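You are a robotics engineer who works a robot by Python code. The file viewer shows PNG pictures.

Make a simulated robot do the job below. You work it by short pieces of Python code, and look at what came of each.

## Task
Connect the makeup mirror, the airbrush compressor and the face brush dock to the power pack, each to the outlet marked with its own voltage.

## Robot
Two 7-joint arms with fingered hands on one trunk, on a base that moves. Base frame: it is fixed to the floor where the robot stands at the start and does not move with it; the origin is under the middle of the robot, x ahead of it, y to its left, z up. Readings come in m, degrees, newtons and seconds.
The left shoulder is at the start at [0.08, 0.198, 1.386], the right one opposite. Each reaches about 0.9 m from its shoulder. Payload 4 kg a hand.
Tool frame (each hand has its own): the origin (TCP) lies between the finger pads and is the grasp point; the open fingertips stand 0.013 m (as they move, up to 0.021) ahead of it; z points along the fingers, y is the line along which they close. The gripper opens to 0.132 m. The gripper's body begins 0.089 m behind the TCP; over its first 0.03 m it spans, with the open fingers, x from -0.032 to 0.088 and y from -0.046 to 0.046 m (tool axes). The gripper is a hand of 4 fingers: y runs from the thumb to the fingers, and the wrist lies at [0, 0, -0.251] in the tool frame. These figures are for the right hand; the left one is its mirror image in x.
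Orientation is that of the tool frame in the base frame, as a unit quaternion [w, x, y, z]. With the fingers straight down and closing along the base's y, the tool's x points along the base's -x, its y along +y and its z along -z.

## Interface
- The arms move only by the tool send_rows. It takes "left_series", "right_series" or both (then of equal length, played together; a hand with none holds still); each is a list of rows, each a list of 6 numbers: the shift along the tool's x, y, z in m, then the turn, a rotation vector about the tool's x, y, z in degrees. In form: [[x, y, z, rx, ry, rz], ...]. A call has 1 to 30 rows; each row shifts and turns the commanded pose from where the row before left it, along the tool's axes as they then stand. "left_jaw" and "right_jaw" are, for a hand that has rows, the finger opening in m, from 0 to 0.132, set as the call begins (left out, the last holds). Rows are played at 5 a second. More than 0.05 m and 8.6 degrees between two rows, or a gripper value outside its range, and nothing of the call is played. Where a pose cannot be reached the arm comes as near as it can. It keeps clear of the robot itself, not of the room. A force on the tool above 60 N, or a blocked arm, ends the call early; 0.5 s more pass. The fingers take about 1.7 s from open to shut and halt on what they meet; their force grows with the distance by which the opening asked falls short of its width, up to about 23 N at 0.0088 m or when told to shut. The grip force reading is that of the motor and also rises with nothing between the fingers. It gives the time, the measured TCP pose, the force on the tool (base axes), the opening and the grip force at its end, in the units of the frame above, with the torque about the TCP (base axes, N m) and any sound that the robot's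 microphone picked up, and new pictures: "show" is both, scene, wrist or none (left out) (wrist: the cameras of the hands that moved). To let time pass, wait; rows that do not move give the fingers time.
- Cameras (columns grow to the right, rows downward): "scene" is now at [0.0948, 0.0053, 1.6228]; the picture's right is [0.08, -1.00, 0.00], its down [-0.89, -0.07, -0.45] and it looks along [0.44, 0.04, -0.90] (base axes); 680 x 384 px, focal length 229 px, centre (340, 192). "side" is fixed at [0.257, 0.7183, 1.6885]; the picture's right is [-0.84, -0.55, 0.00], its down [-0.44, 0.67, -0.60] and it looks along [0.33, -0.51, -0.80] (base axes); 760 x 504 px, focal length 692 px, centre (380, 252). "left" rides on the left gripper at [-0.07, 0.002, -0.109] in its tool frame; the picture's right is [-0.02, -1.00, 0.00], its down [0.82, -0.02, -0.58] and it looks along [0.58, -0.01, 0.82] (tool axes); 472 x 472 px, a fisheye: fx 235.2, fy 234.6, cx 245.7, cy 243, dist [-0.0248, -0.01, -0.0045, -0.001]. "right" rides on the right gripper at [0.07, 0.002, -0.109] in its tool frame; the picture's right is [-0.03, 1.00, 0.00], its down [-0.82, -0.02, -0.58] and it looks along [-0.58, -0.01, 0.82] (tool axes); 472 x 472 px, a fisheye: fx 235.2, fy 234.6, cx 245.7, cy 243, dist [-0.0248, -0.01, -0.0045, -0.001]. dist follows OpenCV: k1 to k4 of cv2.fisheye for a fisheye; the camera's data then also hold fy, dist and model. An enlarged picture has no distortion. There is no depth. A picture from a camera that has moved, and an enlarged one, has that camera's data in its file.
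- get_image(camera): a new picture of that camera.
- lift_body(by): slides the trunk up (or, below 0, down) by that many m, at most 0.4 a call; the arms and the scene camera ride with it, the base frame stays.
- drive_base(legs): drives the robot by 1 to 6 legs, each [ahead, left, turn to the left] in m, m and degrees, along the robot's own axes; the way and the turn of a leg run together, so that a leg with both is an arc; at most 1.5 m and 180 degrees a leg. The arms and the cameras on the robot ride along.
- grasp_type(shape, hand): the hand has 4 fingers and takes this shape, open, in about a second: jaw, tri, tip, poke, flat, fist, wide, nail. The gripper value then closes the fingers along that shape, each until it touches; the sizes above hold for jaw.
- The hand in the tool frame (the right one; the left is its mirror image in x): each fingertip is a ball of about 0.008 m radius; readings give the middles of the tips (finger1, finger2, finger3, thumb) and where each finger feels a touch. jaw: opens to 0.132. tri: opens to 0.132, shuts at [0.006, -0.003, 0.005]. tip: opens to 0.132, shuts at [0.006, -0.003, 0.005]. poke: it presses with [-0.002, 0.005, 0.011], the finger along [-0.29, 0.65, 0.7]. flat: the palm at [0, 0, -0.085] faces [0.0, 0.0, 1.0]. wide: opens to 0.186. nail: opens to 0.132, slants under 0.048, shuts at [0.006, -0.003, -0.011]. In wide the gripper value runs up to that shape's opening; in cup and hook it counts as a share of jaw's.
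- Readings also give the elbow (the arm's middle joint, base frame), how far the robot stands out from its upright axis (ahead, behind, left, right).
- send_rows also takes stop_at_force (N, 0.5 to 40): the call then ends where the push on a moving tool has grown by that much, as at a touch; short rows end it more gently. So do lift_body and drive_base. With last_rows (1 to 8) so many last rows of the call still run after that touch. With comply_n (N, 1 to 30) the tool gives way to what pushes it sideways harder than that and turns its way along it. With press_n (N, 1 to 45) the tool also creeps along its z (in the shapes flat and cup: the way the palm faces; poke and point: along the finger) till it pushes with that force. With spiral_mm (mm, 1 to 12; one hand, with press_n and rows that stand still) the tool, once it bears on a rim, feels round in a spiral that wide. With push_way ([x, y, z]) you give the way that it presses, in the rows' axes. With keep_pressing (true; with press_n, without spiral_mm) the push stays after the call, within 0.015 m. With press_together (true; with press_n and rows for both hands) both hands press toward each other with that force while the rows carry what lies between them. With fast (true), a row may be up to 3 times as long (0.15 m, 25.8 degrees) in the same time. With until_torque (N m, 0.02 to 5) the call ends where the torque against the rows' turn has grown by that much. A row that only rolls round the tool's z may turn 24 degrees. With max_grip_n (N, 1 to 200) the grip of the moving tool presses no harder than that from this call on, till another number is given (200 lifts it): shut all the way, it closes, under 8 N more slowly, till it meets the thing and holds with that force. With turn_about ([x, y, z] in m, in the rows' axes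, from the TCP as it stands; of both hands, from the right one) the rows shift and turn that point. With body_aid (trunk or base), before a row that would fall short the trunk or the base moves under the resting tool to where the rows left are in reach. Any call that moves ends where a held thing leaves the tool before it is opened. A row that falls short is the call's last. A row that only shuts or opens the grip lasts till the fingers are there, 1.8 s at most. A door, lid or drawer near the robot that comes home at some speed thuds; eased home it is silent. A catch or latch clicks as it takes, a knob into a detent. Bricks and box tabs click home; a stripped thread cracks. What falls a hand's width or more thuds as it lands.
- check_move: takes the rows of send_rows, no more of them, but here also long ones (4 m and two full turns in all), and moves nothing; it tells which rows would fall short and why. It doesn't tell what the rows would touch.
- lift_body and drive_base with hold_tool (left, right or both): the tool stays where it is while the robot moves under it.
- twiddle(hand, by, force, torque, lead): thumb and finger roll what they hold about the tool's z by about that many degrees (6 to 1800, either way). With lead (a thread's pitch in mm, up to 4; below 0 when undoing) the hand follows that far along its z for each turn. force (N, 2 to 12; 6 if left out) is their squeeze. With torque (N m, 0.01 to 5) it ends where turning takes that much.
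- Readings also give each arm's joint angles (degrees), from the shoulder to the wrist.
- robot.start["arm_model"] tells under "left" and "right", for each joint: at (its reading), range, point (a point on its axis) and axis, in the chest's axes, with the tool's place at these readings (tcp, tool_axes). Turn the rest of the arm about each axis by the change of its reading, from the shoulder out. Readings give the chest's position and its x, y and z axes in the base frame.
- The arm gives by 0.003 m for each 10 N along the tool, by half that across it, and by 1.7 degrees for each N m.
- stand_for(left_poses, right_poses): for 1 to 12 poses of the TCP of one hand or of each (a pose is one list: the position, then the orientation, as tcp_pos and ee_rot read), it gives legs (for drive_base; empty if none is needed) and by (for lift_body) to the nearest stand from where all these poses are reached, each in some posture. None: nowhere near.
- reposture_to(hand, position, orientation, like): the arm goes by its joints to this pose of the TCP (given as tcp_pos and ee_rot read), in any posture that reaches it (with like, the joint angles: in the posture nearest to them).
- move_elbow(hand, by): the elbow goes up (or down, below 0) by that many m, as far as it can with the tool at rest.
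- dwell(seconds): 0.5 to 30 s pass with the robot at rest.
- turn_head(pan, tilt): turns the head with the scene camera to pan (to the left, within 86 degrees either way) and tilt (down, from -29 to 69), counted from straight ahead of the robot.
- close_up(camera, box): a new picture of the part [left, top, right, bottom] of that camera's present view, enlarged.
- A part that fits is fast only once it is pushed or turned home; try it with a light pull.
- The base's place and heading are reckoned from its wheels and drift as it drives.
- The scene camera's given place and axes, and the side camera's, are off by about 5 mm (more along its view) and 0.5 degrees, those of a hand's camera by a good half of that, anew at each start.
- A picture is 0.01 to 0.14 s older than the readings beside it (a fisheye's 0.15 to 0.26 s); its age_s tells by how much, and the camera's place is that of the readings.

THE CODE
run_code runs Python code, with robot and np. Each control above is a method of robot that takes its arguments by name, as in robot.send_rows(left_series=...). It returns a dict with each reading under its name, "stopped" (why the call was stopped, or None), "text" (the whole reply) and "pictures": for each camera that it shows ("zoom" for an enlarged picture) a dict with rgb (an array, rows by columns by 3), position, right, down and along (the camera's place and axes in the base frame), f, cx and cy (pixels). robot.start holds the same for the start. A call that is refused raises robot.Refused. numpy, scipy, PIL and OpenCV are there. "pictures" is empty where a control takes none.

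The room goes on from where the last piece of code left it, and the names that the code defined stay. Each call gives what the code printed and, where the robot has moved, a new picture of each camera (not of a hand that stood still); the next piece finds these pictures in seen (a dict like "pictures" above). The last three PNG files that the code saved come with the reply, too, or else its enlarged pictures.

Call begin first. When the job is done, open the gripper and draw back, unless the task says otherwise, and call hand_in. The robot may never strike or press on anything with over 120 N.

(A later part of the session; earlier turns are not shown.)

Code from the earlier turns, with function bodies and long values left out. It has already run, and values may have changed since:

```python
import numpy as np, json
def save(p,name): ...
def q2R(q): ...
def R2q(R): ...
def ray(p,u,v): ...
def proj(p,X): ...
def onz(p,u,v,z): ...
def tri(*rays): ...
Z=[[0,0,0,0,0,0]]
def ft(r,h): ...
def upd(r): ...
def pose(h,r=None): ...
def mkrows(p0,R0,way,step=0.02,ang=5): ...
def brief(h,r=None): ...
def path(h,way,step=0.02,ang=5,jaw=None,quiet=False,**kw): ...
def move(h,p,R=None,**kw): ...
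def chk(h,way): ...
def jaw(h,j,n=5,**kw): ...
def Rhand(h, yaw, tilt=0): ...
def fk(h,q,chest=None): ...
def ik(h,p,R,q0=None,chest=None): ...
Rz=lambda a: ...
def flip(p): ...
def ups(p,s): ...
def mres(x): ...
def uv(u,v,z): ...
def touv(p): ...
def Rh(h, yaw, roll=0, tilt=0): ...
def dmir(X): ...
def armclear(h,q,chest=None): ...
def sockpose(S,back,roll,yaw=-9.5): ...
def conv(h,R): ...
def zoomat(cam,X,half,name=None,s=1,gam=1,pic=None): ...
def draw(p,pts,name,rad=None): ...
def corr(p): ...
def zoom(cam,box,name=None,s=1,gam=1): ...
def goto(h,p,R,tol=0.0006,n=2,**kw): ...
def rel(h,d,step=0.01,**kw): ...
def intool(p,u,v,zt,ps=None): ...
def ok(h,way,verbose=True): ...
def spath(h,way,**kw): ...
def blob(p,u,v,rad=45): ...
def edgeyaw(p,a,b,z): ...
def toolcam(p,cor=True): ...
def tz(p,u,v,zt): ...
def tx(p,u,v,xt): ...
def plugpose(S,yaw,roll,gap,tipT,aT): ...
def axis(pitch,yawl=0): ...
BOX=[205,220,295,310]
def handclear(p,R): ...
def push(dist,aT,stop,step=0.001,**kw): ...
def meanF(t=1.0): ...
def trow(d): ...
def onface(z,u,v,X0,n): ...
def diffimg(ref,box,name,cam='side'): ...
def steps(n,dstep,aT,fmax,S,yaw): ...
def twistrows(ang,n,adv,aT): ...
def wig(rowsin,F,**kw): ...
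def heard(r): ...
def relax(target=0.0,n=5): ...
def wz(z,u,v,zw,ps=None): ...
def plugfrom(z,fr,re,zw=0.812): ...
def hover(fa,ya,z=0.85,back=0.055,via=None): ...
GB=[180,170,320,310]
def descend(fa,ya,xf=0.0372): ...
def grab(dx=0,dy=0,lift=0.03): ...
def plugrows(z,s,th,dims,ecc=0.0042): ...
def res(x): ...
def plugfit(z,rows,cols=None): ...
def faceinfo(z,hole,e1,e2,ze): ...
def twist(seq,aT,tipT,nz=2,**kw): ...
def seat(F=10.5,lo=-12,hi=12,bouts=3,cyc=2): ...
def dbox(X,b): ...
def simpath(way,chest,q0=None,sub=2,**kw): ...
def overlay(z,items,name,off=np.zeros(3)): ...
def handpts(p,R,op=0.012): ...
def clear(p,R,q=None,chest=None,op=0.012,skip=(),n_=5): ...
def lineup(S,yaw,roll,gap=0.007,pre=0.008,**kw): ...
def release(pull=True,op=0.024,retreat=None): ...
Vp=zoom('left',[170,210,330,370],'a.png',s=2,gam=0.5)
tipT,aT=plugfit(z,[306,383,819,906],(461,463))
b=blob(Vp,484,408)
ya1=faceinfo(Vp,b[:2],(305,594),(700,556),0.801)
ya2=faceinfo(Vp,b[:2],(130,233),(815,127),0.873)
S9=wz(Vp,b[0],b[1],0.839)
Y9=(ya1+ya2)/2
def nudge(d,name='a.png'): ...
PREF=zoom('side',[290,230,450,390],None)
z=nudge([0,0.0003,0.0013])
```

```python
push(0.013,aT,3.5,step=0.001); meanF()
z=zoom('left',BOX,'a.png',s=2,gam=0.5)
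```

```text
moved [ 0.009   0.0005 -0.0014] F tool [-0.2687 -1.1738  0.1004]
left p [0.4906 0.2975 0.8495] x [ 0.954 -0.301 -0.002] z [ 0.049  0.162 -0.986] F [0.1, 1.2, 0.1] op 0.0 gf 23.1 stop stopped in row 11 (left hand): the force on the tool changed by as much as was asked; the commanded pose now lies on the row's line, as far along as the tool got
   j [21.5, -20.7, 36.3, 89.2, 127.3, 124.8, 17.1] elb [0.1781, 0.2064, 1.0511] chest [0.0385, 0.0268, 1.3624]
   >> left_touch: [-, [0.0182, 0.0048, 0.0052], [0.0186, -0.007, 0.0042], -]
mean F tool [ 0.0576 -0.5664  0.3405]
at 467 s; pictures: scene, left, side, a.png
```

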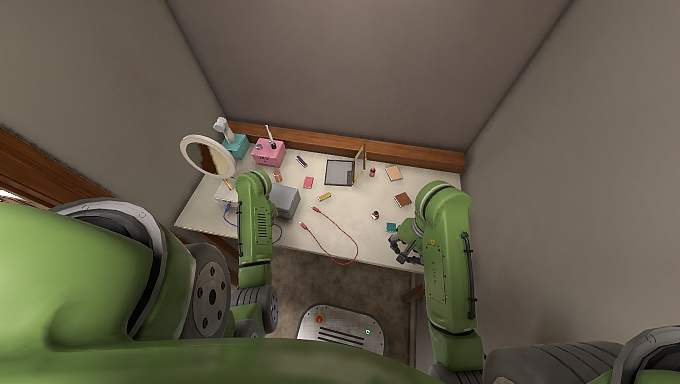

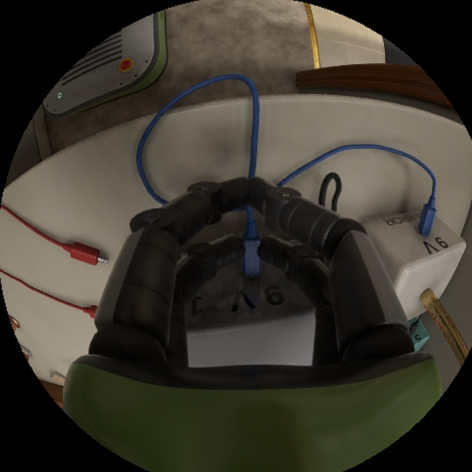

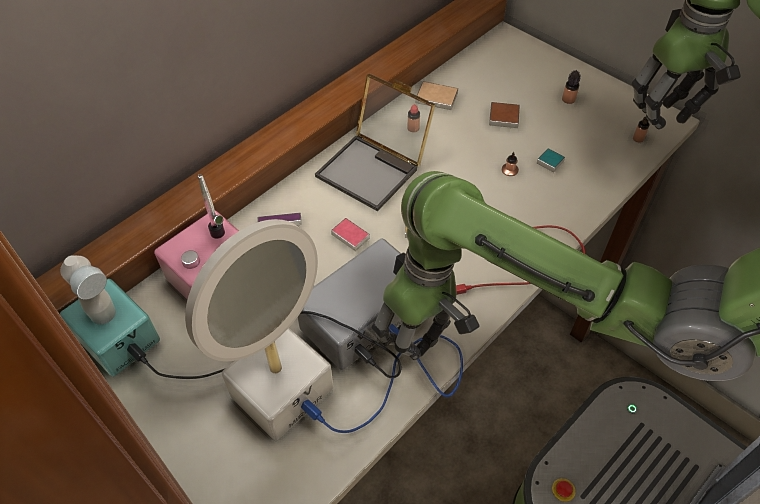

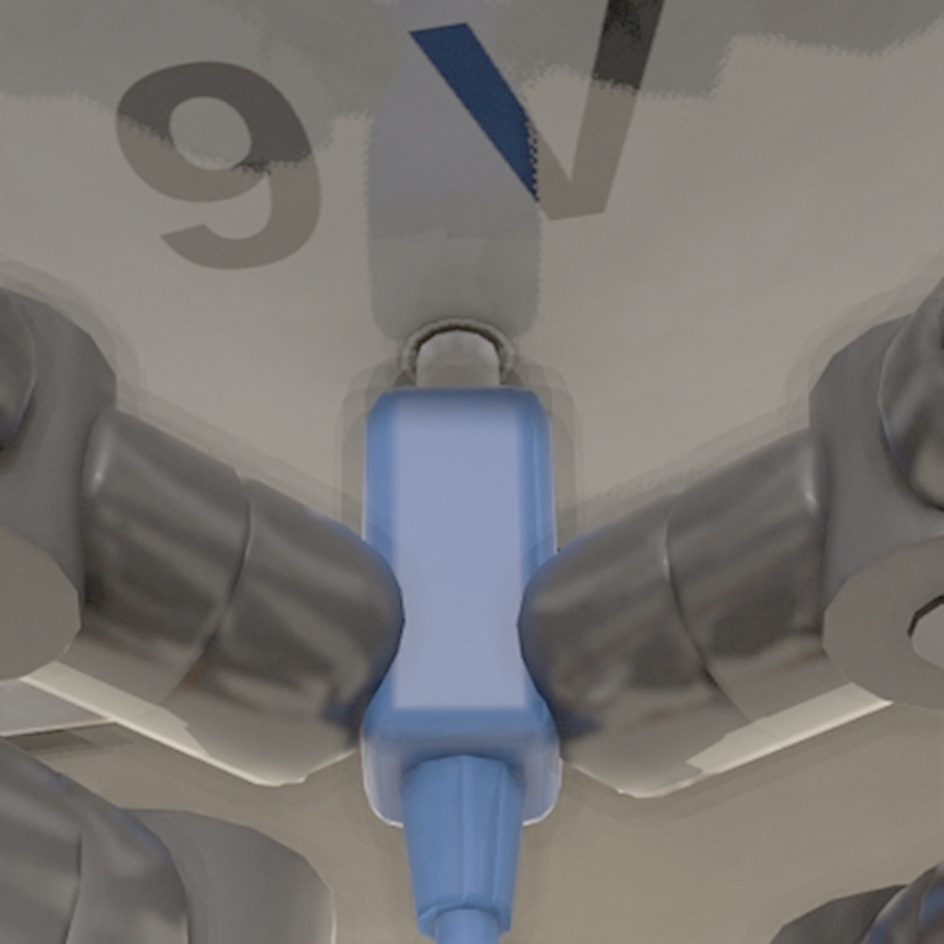

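```python
trow([0,-0.0004,0.0007])
r=seat(F=6.5,lo=-6,hi=12,bouts=3,cyc=3)
z=zoom('left',BOX,'a.png',s=2,gam=0.5)
diffimg(PREF,[290,230,450,390],'b.png')
```

```text
tip [0.5424 0.2873 0.8394] F [-6.6 -0.3 -1.3] None []
tip [0.5443 0.2867 0.841 ] F [-5.5 -0.1 -1.6] None ['heard: snap']
at 476 s; pictures: scene, left, side, a.png, b.png
```

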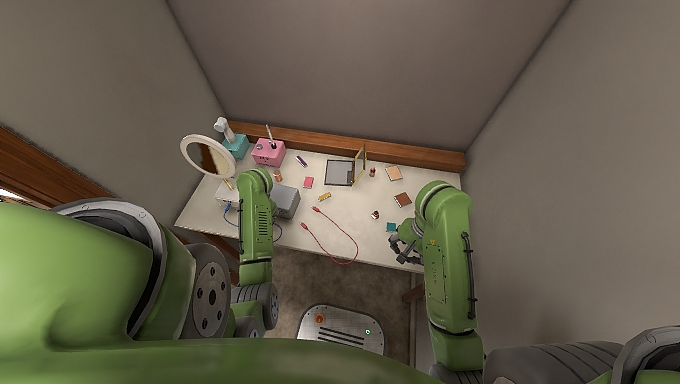

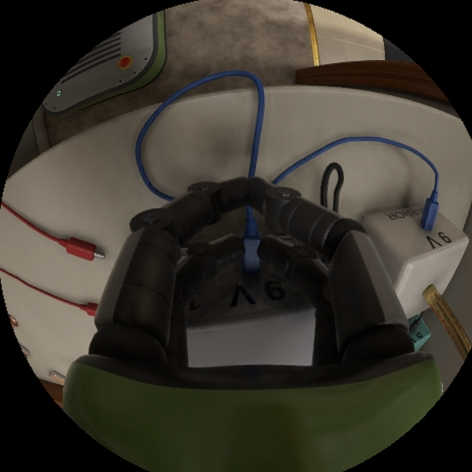

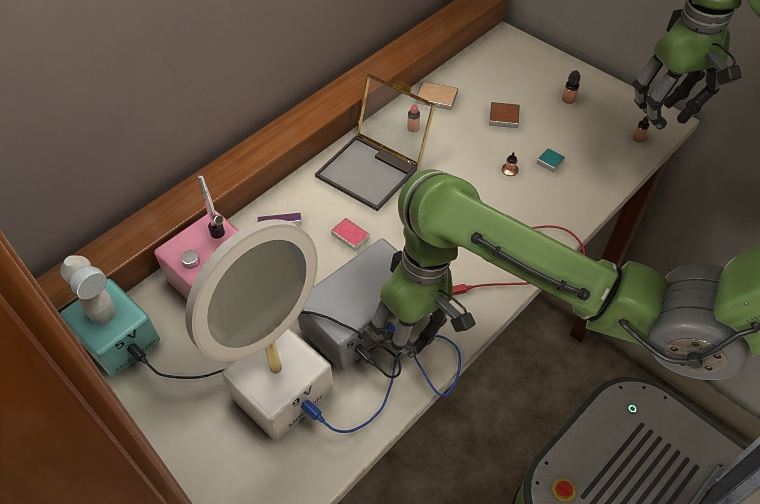

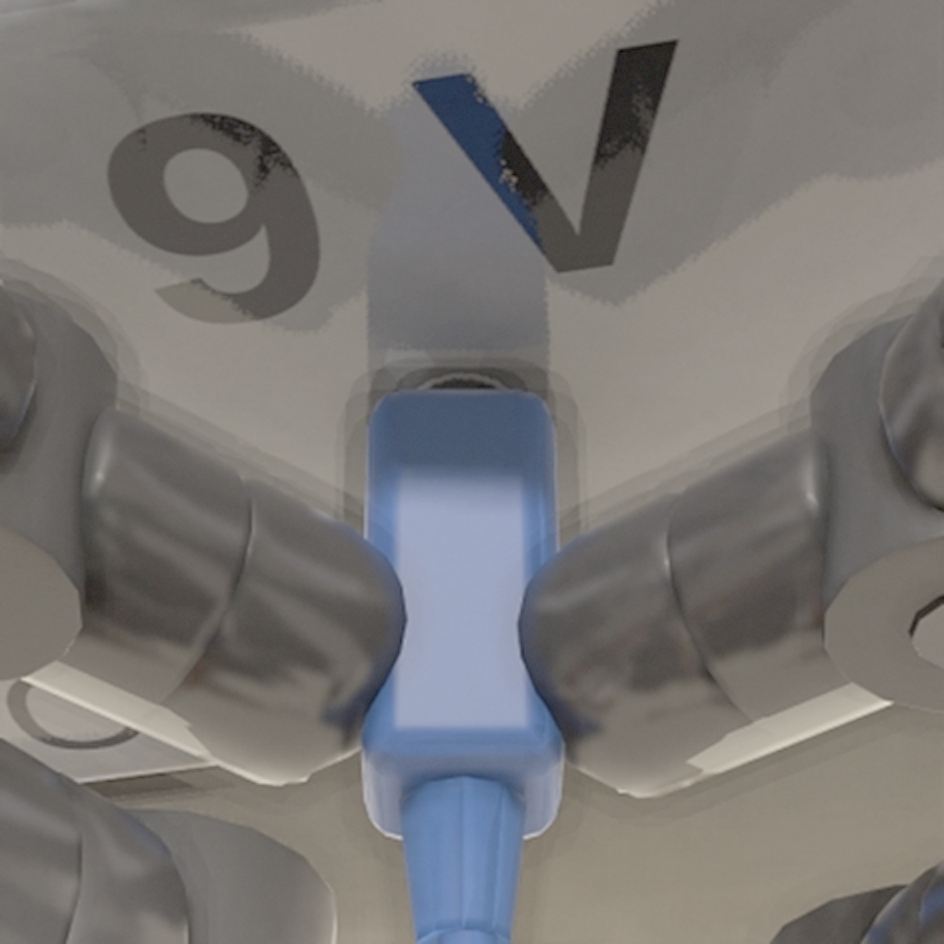

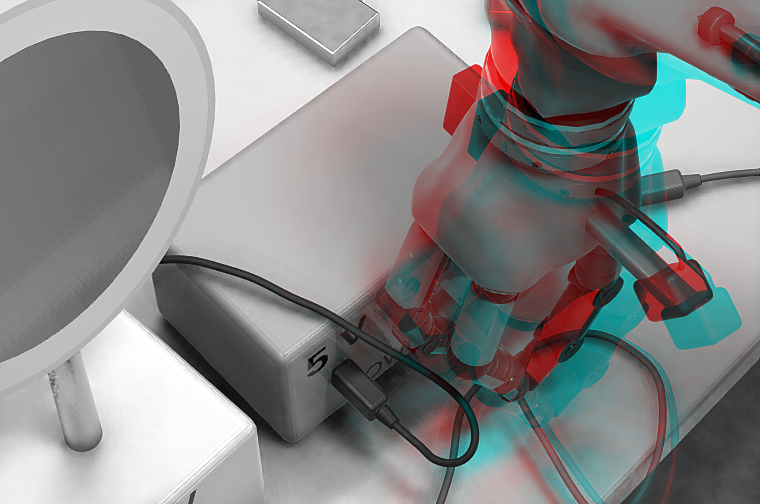

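```python
trow([0,0,-0.0006])
r=seat(F=7,lo=-6,hi=12,bouts=1,cyc=3)
z=zoom('left',BOX,'a.png',s=2,gam=0.5)
diffimg(PREF,[290,230,450,390],'b.png')
```

```text
tip [0.5479 0.2845 0.8409] F [-6.9  0.3 -3.2] None []
at 481 s; pictures: scene, side, a.png, b.png
```

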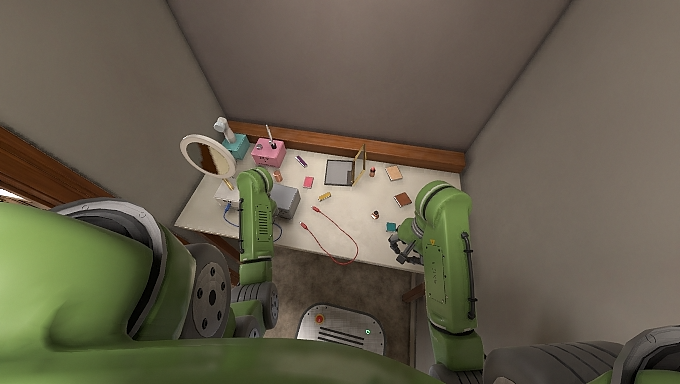

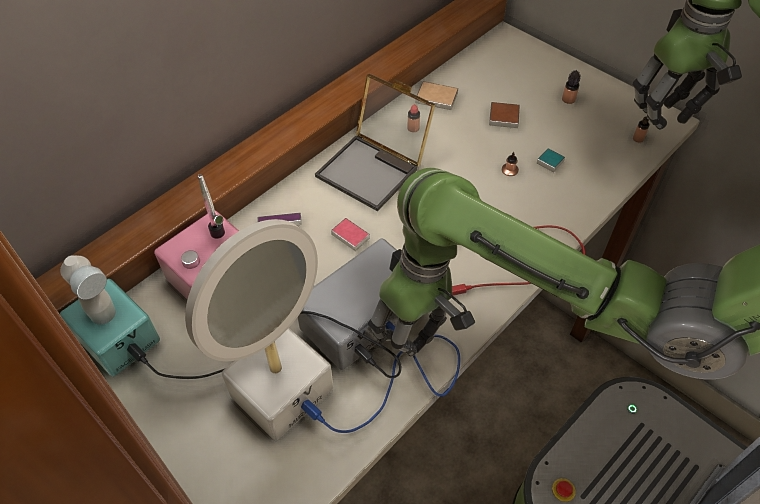

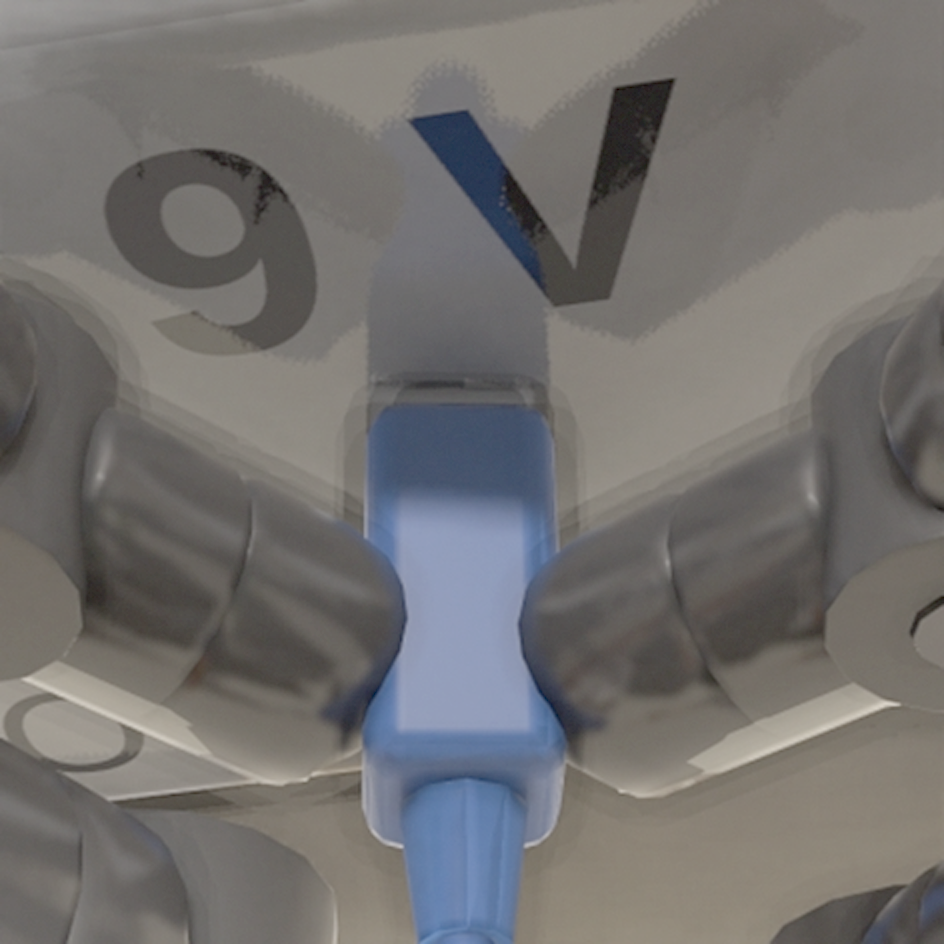

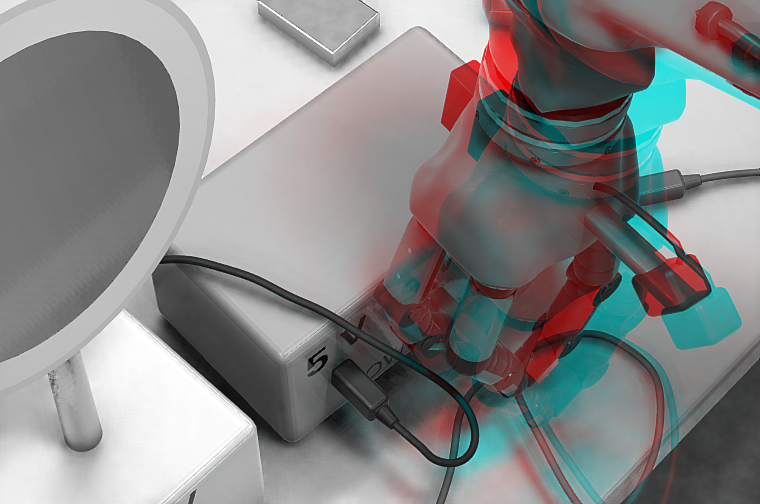

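```python
brief('left')
```

```text
left p [0.4989 0.2955 0.8487] x [ 0.954 -0.3   -0.   ] z [ 0.051  0.163 -0.985] F [-6.4, 2.1, 3.0] op 0.0 gf 23.2 stop None
   j [20.9, -18.4, 34.6, 88.7, 127.2, 125.0, 17.7] elb [0.1855, 0.2088, 1.0534] chest [0.037, 0.0267, 1.3631]
   >> left_touch: [-, [0.018, 0.005, 0.0047], [0.0184, -0.0069, 0.0049], -]
at 481 s; pictures: none, as the robot has not moved
```

```python
release()
z=zoom('left',GB,'a.png',s=2,gam=0.6)
```

```text
F [-6.6  0.4 -2.8] []
F [-2.   0.3  0.2] []
F [-0.4  0.2 -0.7] []
pull [0.6 0.2 0.3] []
pull [2.6 0.2 0.8] []
[]
left p [0.4766 0.2931 0.9034] x [ 0.953 -0.302  0.002] z [ 0.053  0.163 -0.985] F [-0.6, 0.0, -0.8] op 0.0241 gf 0.0 stop None
   j [21.0, -26.2, 45.2, 93.8, 118.2, 138.1, 7.5] elb [0.1657, 0.205, 1.0637] chest [0.0391, 0.0272, 1.3615]
at 493 s; pictures: scene, left, side, c.png, a.png
```

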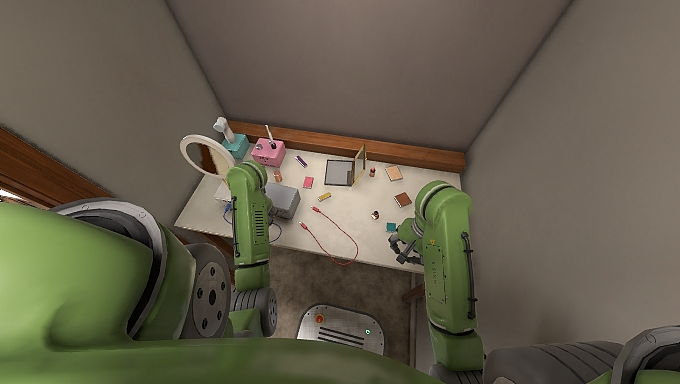

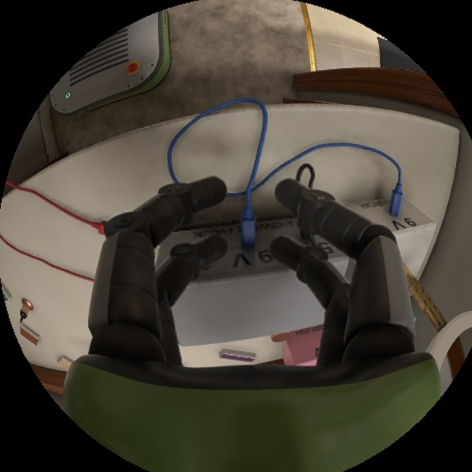

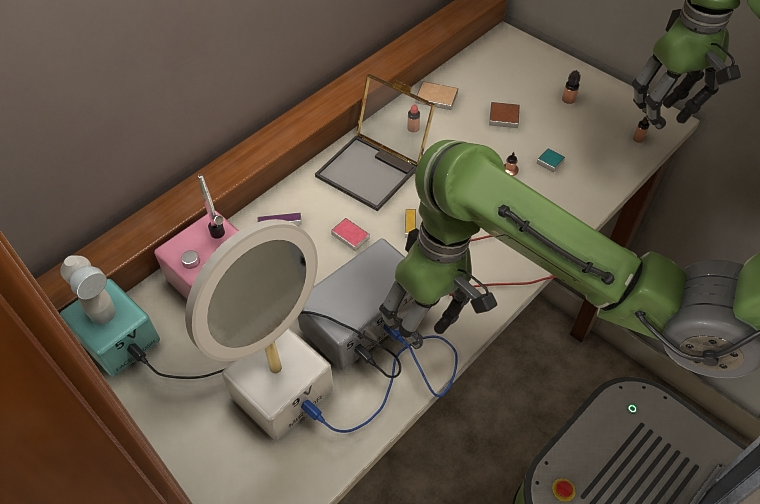

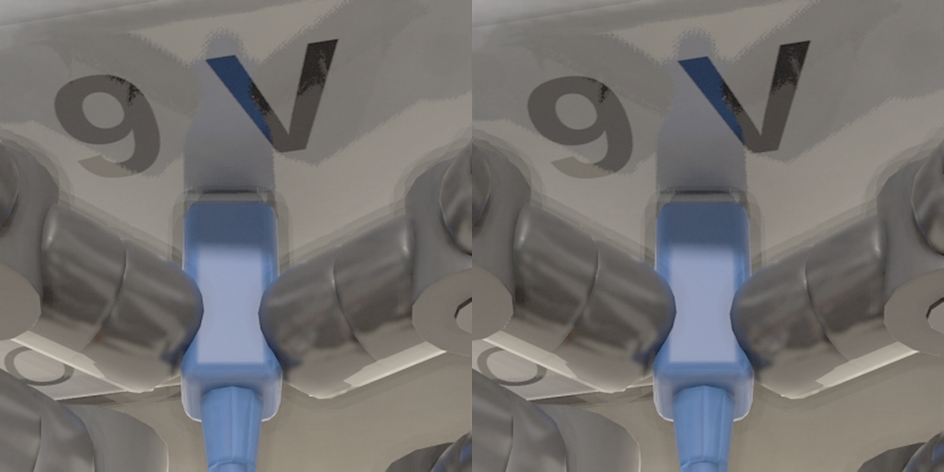

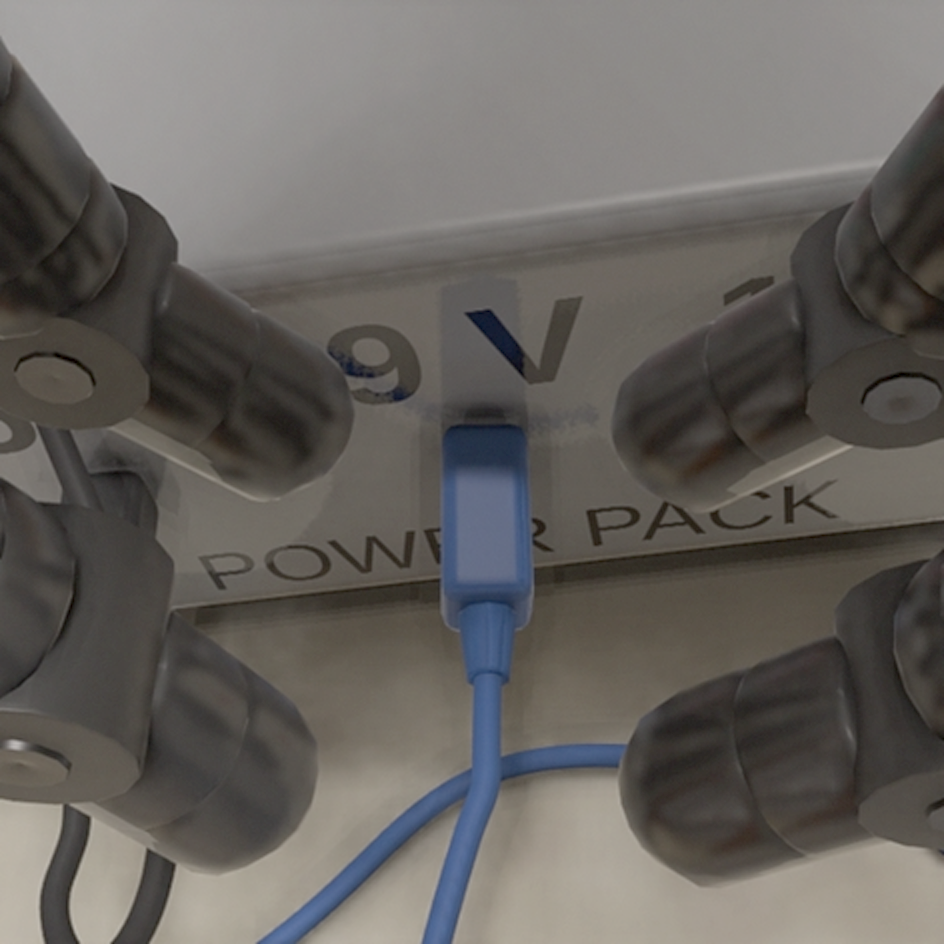

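```python
way=[(np.array([0.476,0.285,0.925]),Rh('left',-15,5)),(np.array([0.46,0.245,0.925]),Rh('left',-15,0))]
print(ok('left',way))
spath('left',way,step=0.015,ang=5)
zA=zoom('left',[150,150,350,350],'a.png',s=2,gam=0.6)
zB=zoom('left',[0,60,472,400],'b.png',s=2,gam=0.7)
zs=zoom('scene',[250,160,400,280],'c.png',s=1)
```

```text
True
left p [0.4607 0.2456 0.9221] x [ 0.966 -0.258  0.   ] z [-0.    -0.002 -1.   ] F [0.2, -0.4, 0.6] op 0.0241 gf 0.0 stop None
   j [19.9, -30.6, 53.5, 91.0, 117.9, 150.5, 4.9] elb [0.1697, 0.2044, 1.0811] chest [0.0386, 0.0259, 1.368]
at 494 s; pictures: scene, left, side, a.png, b.png, c.png
```

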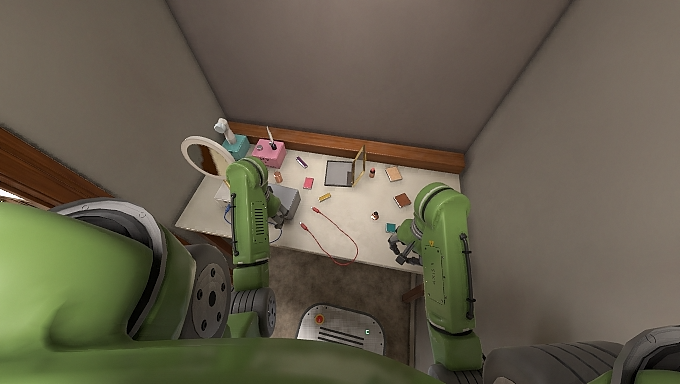

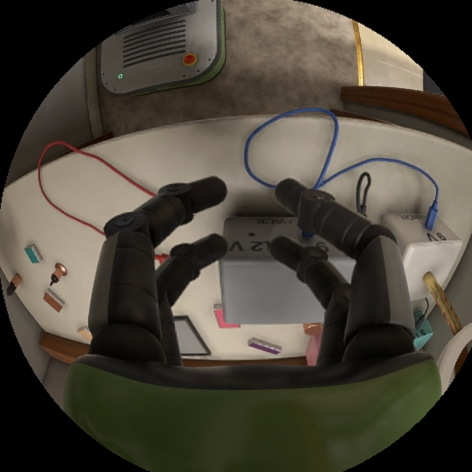

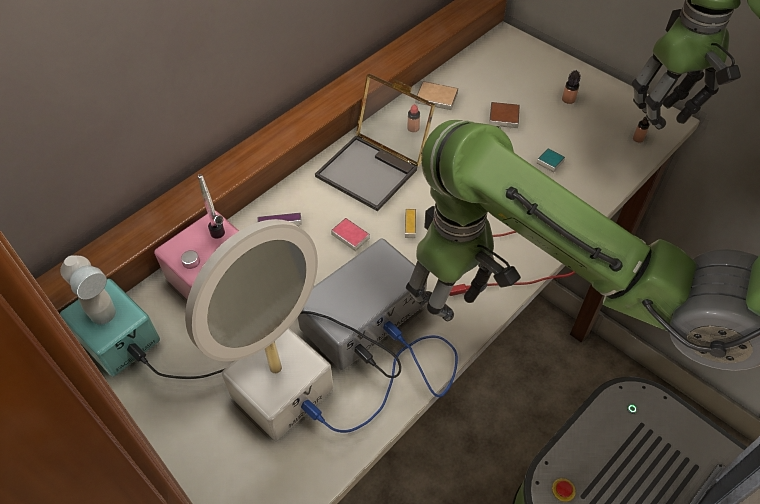

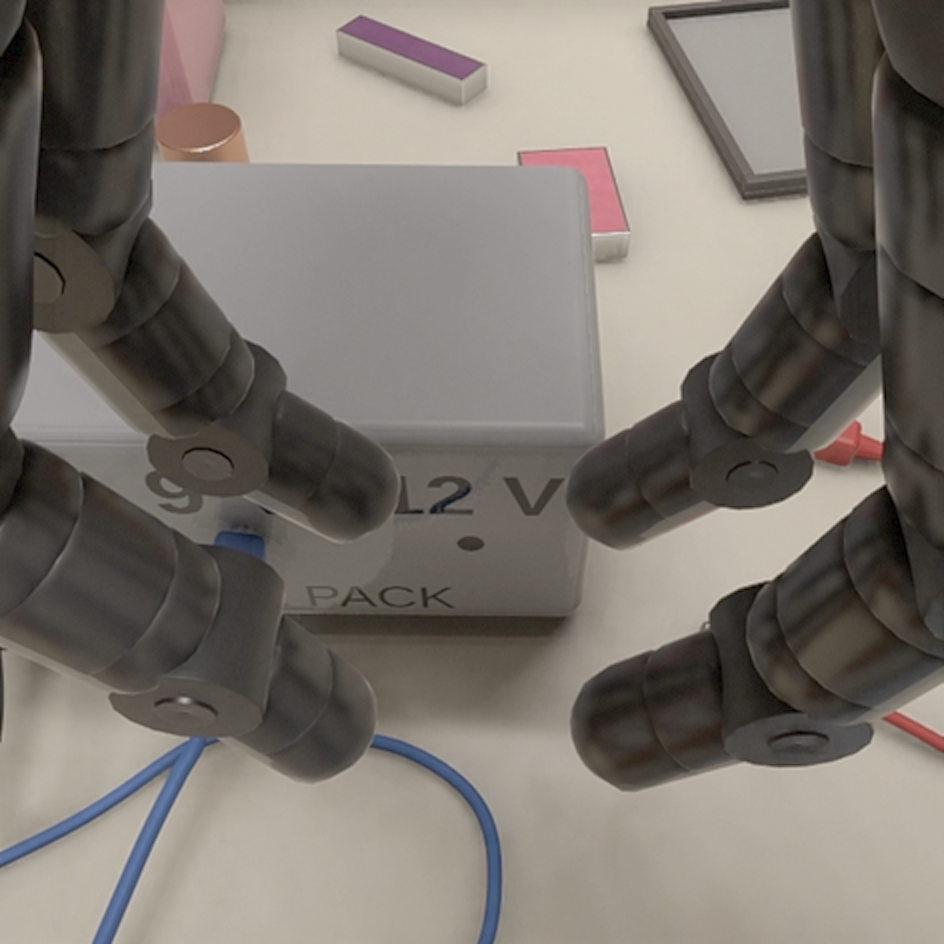

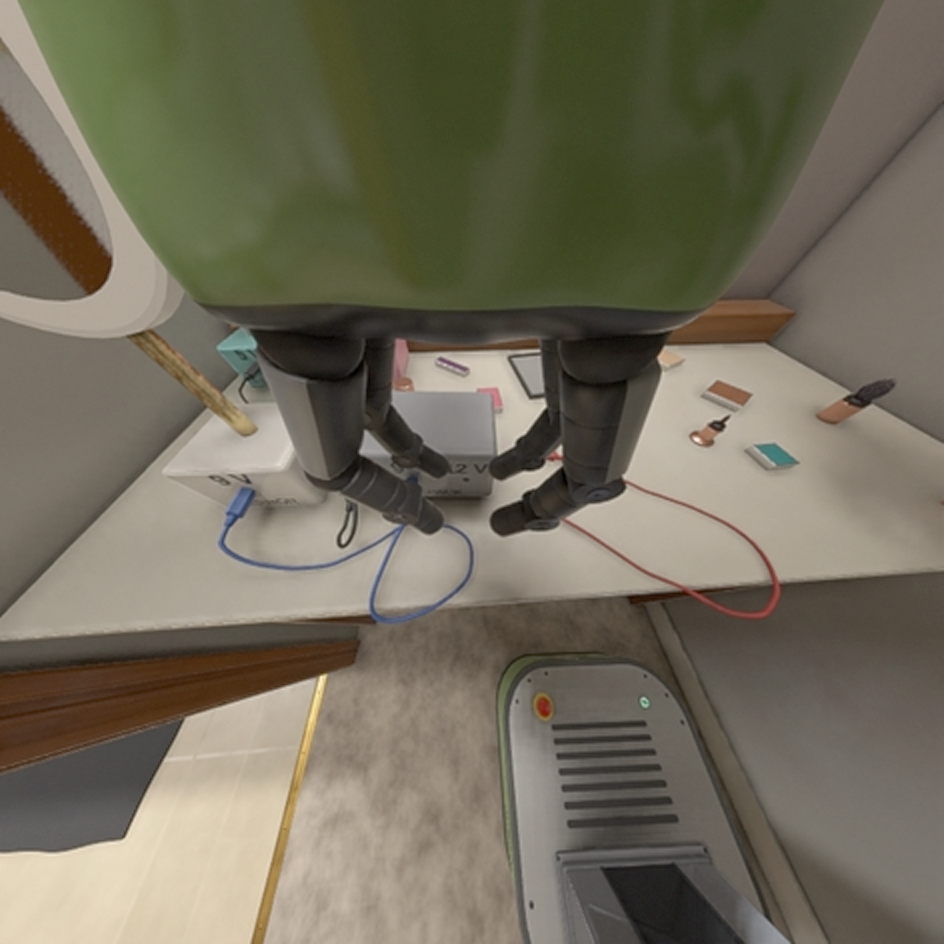

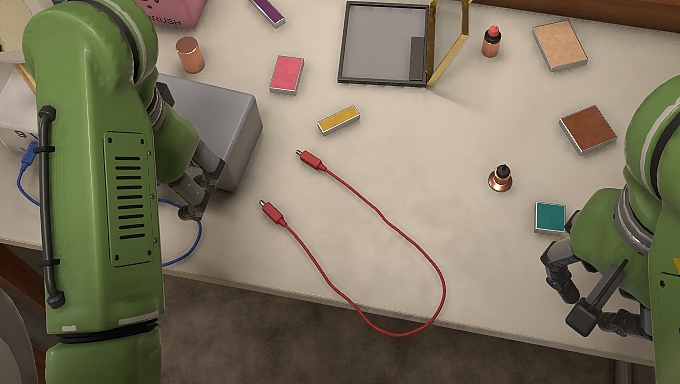

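```python
yawP=faceinfo(zA,(470,543),(290,615),(560,616),0.801)
S12=wz(zA,470,543,0.839); print('S12',S12,touv(S12))
for nm,pts in (('p2',[(261,201),(265,205),(279,220),(286,227)]),('p1',[(296,151),(302,154),(320,166),(327,170)])):
    print(nm,[onz(zs,*q,0.807).round(4) for q in pts])
cab=[(286,227),(305,252),(330,285),(355,305),(375,330),(400,336),(428,325),(444,295),(437,265),(415,245),(385,220),(355,192),(327,170)]
P=np.array([onz(zs,*q,0.802) for q in cab]); print(P.round(3), np.linalg.norm(np.diff(P,axis=0),axis=1).sum())
```

```text
yaw -13.7 hole on that plane [0.5205 0.2348 0.8377] hole at z .838 [0.5203 0.2348 0.838 ]
S12 [0.5197 0.2349 0.839 ] [0.4636 0.3322 0.839 ]
p2 [array([0.5035, 0.1725, 0.807 ]), array([0.4983, 0.1673, 0.807 ]), array([0.4791, 0.149 , 0.807 ]), array([0.4703, 0.1401, 0.807 ])]
p1 [array([0.5714, 0.1352, 0.807 ]), array([0.5671, 0.1274, 0.807 ]), array([0.5505, 0.1042, 0.807 ]), array([0.545 , 0.0953, 0.807 ])]
[[ 0.472  0.141  0.802]
 [ 0.442  0.117  0.802]
 [ 0.403  0.086  0.802]
 [ 0.38   0.057  0.802]
 [ 0.352  0.035  0.802]
 [ 0.346  0.007  0.802]
 [ 0.358 -0.024  0.802]
 [ 0.391 -0.043  0.802]
 [ 0.426 -0.036  0.802]
 [ 0.45  -0.011  0.802]
 [ 0.481  0.024  0.802]
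 [ 0.518  0.06   0.802]
 [ 0.547  0.096  0.802]] 0.4752988254717478
at 494 s; pictures: none, as the robot has not moved
```

```python
yawP=-14.2
fa=np.array([0.497,0.166,0.812]); ya=44.0
z=hover(fa,ya,back=0.04,via=[(np.array([0.462,0.19,0.92]),Rh('left',15))])
```

```text
left p [0.4688 0.1375 0.8509] x [ 0.725  0.689 -0.005] z [-0.006 -0.    -1.   ] F [-0.7, 0.7, 0.7] op 0.0316 gf 0.0 stop None
   j [0.3, -11.0, 15.7, 103.9, 126.2, 139.9, 91.4] elb [0.1747, 0.1987, 1.0378] chest [0.039, 0.0256, 1.3679]
at 498 s; pictures: scene, left, side, a.png
```

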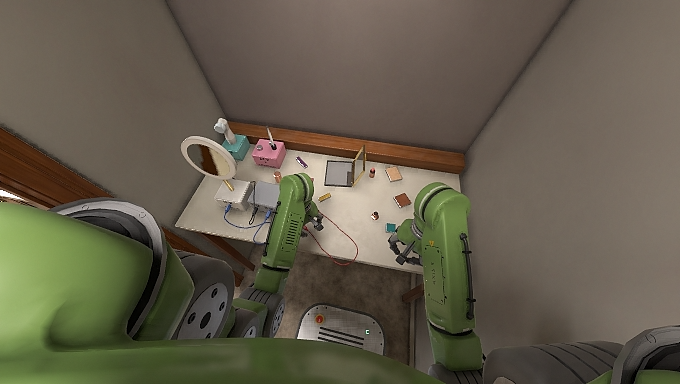

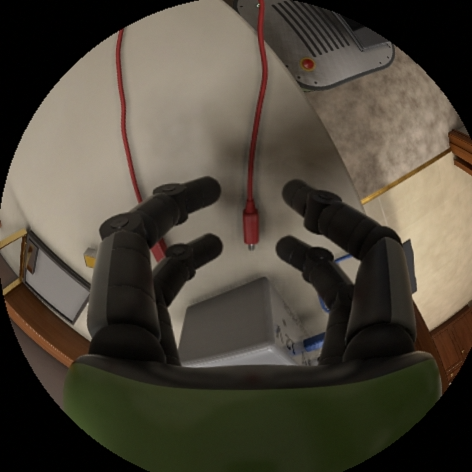

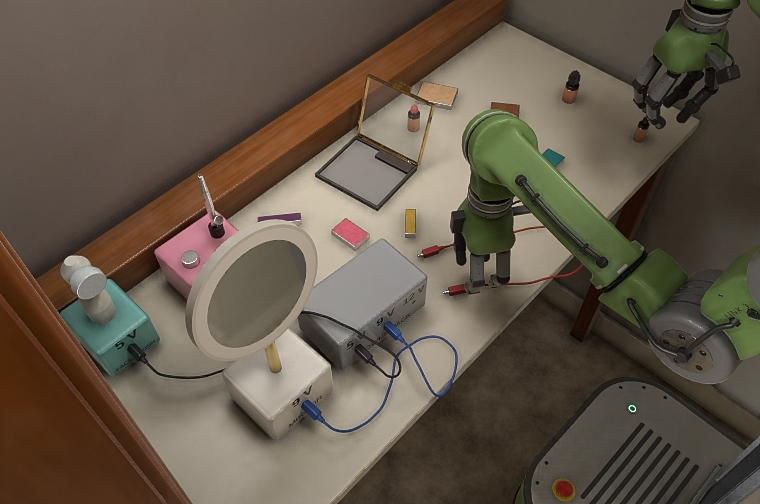

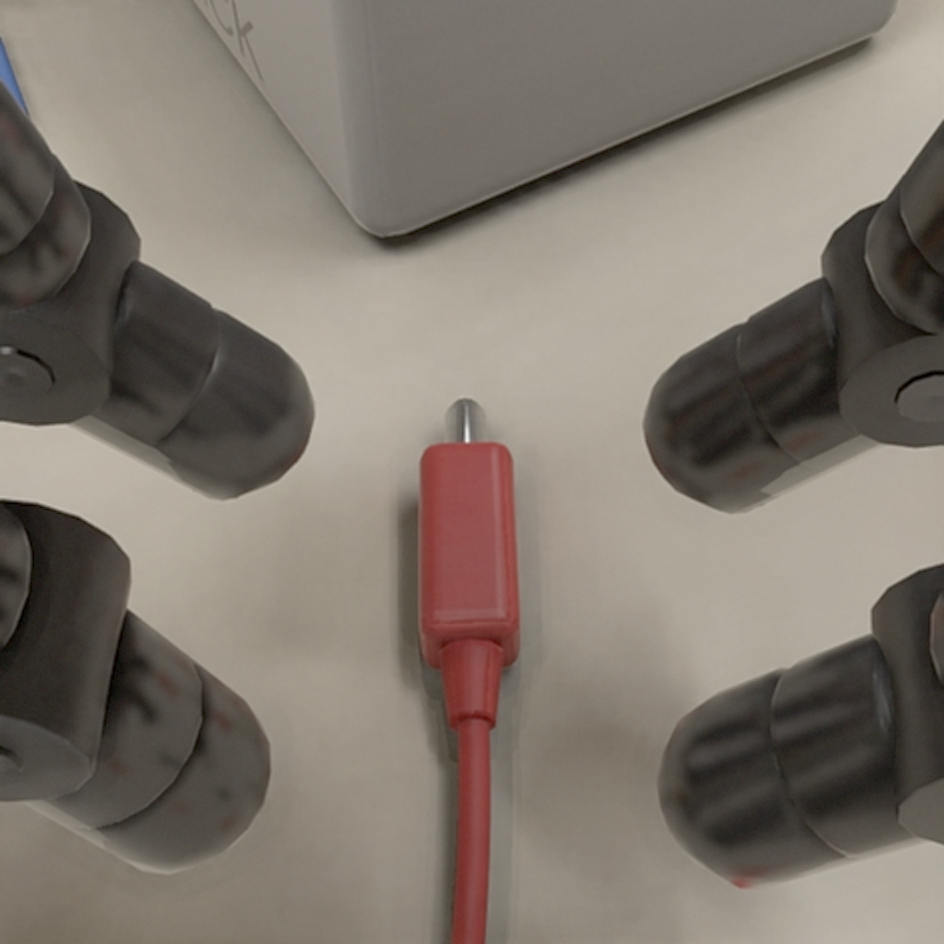

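```python
fa,ya=plugfrom(z,(466.5,445),(470,620))
z=descend(fa,ya,0.0345)
```

```text
front [0.4948 0.1665 0.812 ] rear [0.4779 0.1485 0.812 ] len 0.0247 yaw 46.7
left p [0.4701 0.1419 0.8147] x [ 0.68   0.733 -0.007] z [-0.004 -0.006 -1.   ] F [-0.5, 0.7, 0.6] op 0.0317 gf 0.0 stop stopped in row 7 (left hand): the force on the tool changed by as much as was asked; the commanded pose now lies on the row's line, as far along as the tool got
   j [1.2, -8.6, 9.8, 102.7, 132.7, 131.1, 100.3] elb [0.1726, 0.2013, 1.0264] chest [0.0392, 0.0257, 1.3617]
   >> left_touch: [-, [0.0222, 0.0237, 0.015], -, -]
at 501 s; pictures: scene, left, side, a.png
```

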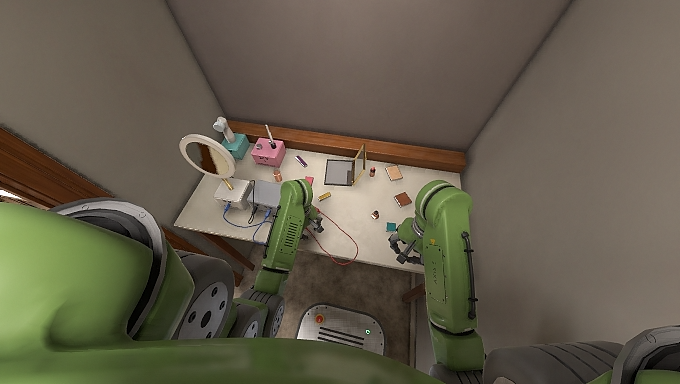

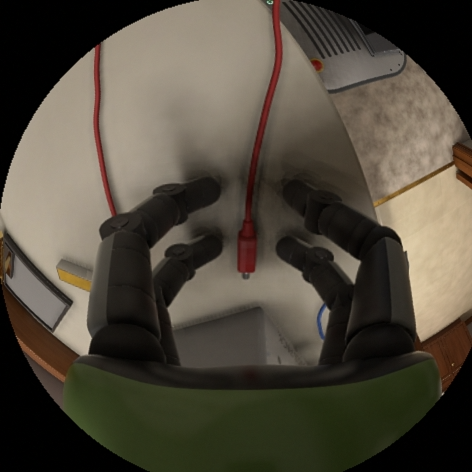

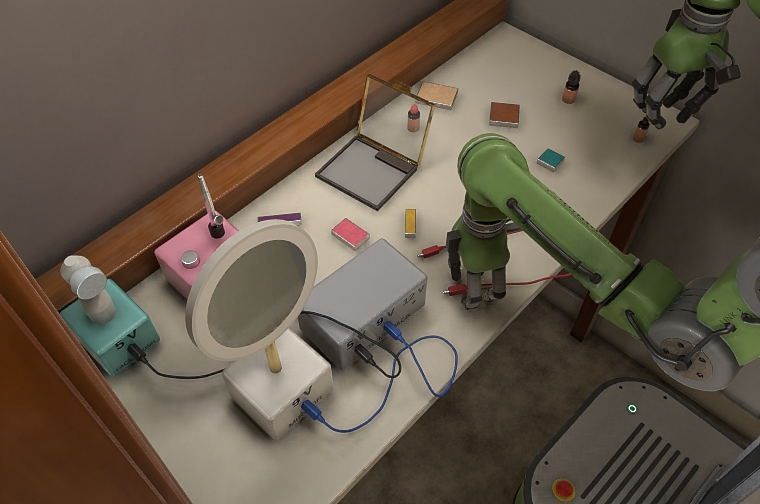

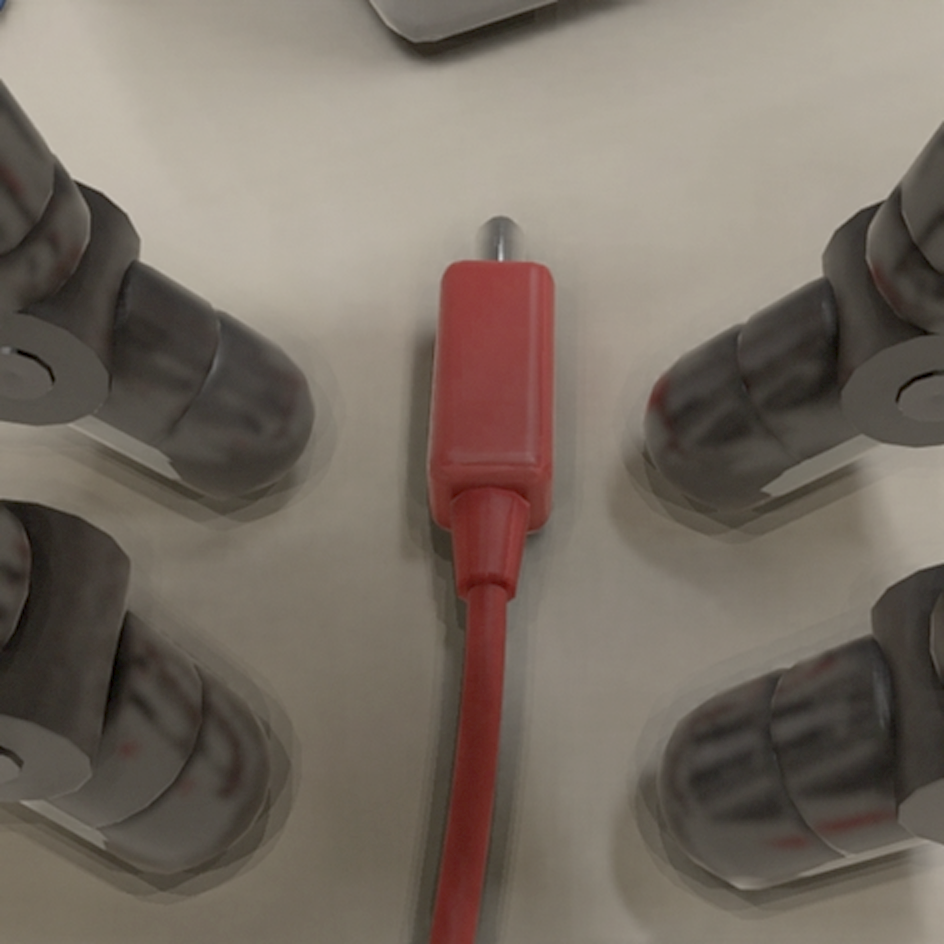

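```python
z=grab(-0.0013,0.0011)
```

```text
left p [0.4698 0.1409 0.8143] x [ 0.68   0.733 -0.01 ] z [-0.005 -0.009 -1.   ] F [0.3, 0.2, 0.7] op 0.0 gf 23.4 stop None
   j [0.9, -8.6, 9.8, 102.7, 132.7, 131.2, 100.5] elb [0.1726, 0.2013, 1.0264] chest [0.0392, 0.0258, 1.3617]
   >> left_touch: [-, [0.0185, 0.0064, 0.0041], [0.0183, -0.0057, 0.0048], -]
[[-0.0179, 0.0052, 0.0052], [0.0173, 0.0104, 0.0044], [0.0187, -0.0105, 0.0049], [-0.0183, -0.0018, 0.004]]
left p [0.4703 0.1415 0.844 ] x [ 0.68   0.733 -0.01 ] z [-0.005 -0.009 -1.   ] F [1.0, -0.5, 0.2] op 0.0 gf 23.1 stop None
   j [1.0, -9.6, 14.2, 105.7, 124.2, 143.1, 92.0] elb [0.1795, 0.1995, 1.0237] chest [0.0388, 0.0261, 1.3561]
   >> left_touch: [-, [0.0176, 0.0059, 0.0038], [0.0187, -0.006, 0.0056], -]
at 506 s; pictures: scene, left, side, a.png
```

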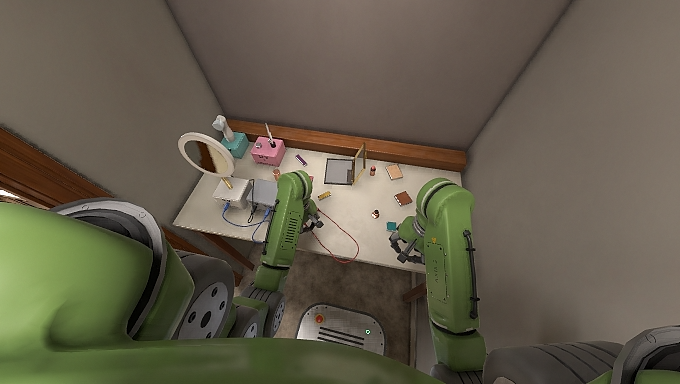

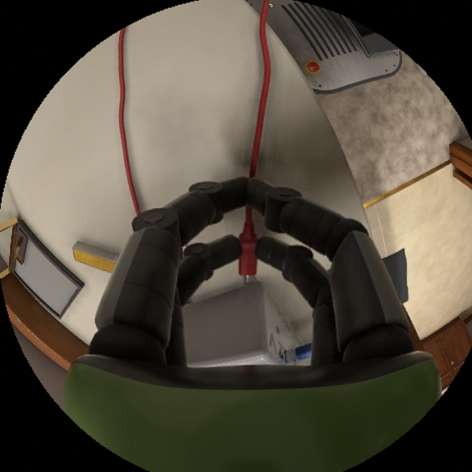

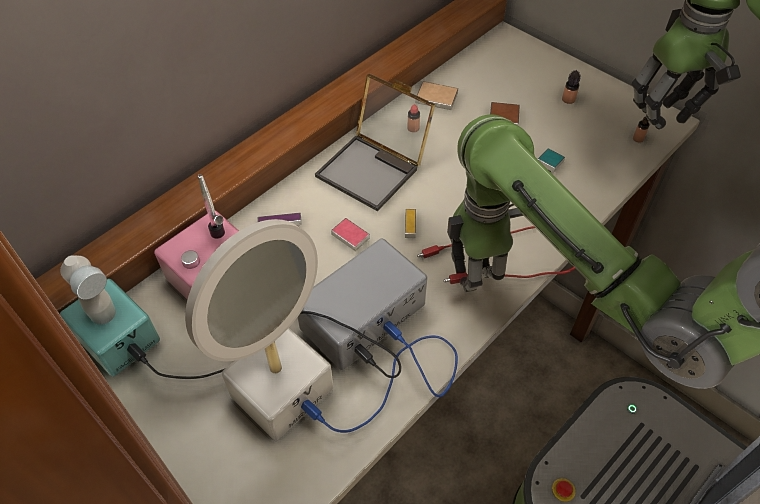

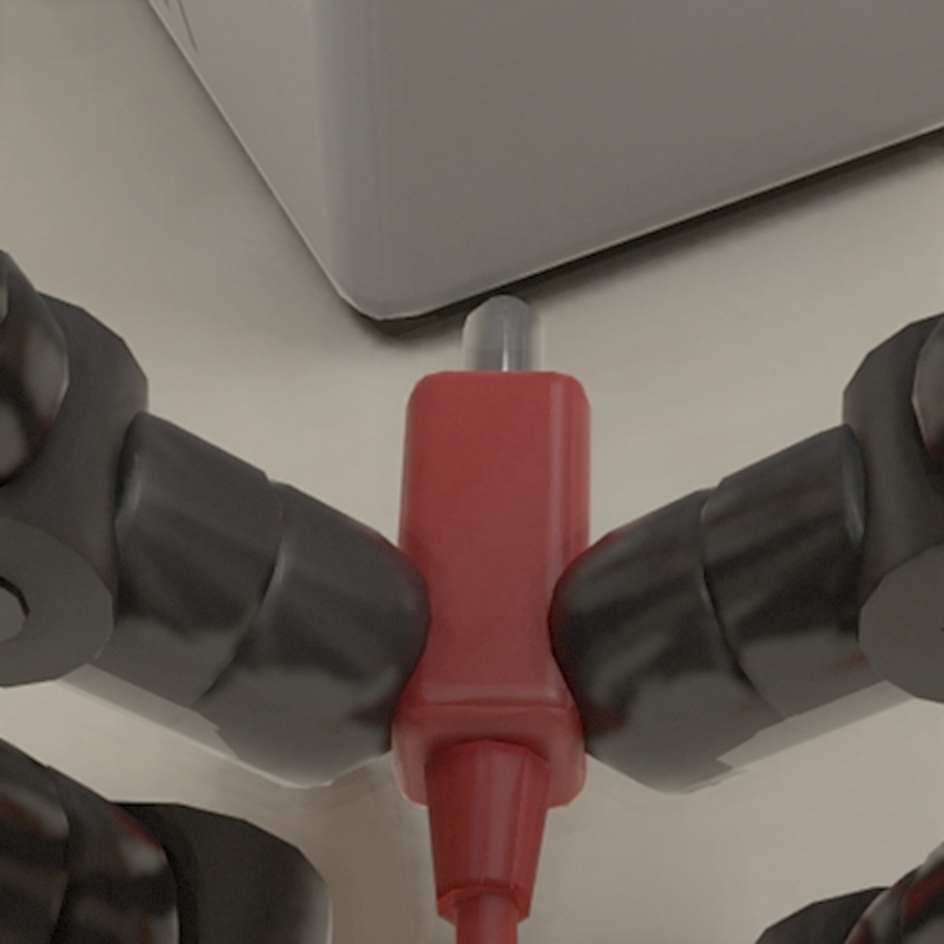

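```python
tipT,aT=plugfit(z,[295,372,806,888],(504,484))
roll=8
pp,RR=plugpose(S12,yawP,roll,0.028,tipT,aT); print(pp)
way=[(np.array([0.455,0.16,0.862]),Rh('left',25,2)),(np.array([0.445,0.21,0.862]),Rh('left',0,5)),(pp+[0,0,0.008],RR),(pp,RR)]
print(ok('left',way))
spath('left',way,step=0.008,ang=4,stop_at_force=5)
upd(robot.send_rows(left_series=Z*2))
z=zoom('left',BOX,'a.png',s=2,gam=0.5)
zg=zoom('left',GB,'b.png',s=2,gam=0.6)
```

```text
slide 0.0224 pitch -0.7 ecc 0.0041 res [ 1.6 -0.8 -2.4  1.6 -0.4] tip [0.0511 0.0002 0.0085] axis [ 0.9999 -0.0055  0.0124]
[0.4427 0.2537 0.8469]
True
left p [0.4429 0.2529 0.8483] x [ 0.969 -0.247  0.011] z [ 0.045  0.131 -0.99 ] F [-0.3, 0.2, -0.1] op 0.0 gf 22.6 stop None
   j [15.4, -23.6, 25.5, 106.7, 123.0, 133.5, 20.5] elb [0.1296, 0.1997, 1.0357] chest [0.0385, 0.0263, 1.3561]
   >> left_touch: [-, [0.0176, 0.0061, 0.0046], [0.0181, -0.0068, 0.0045], -]
at 516 s; pictures: scene, left, side, a.png, b.png
```

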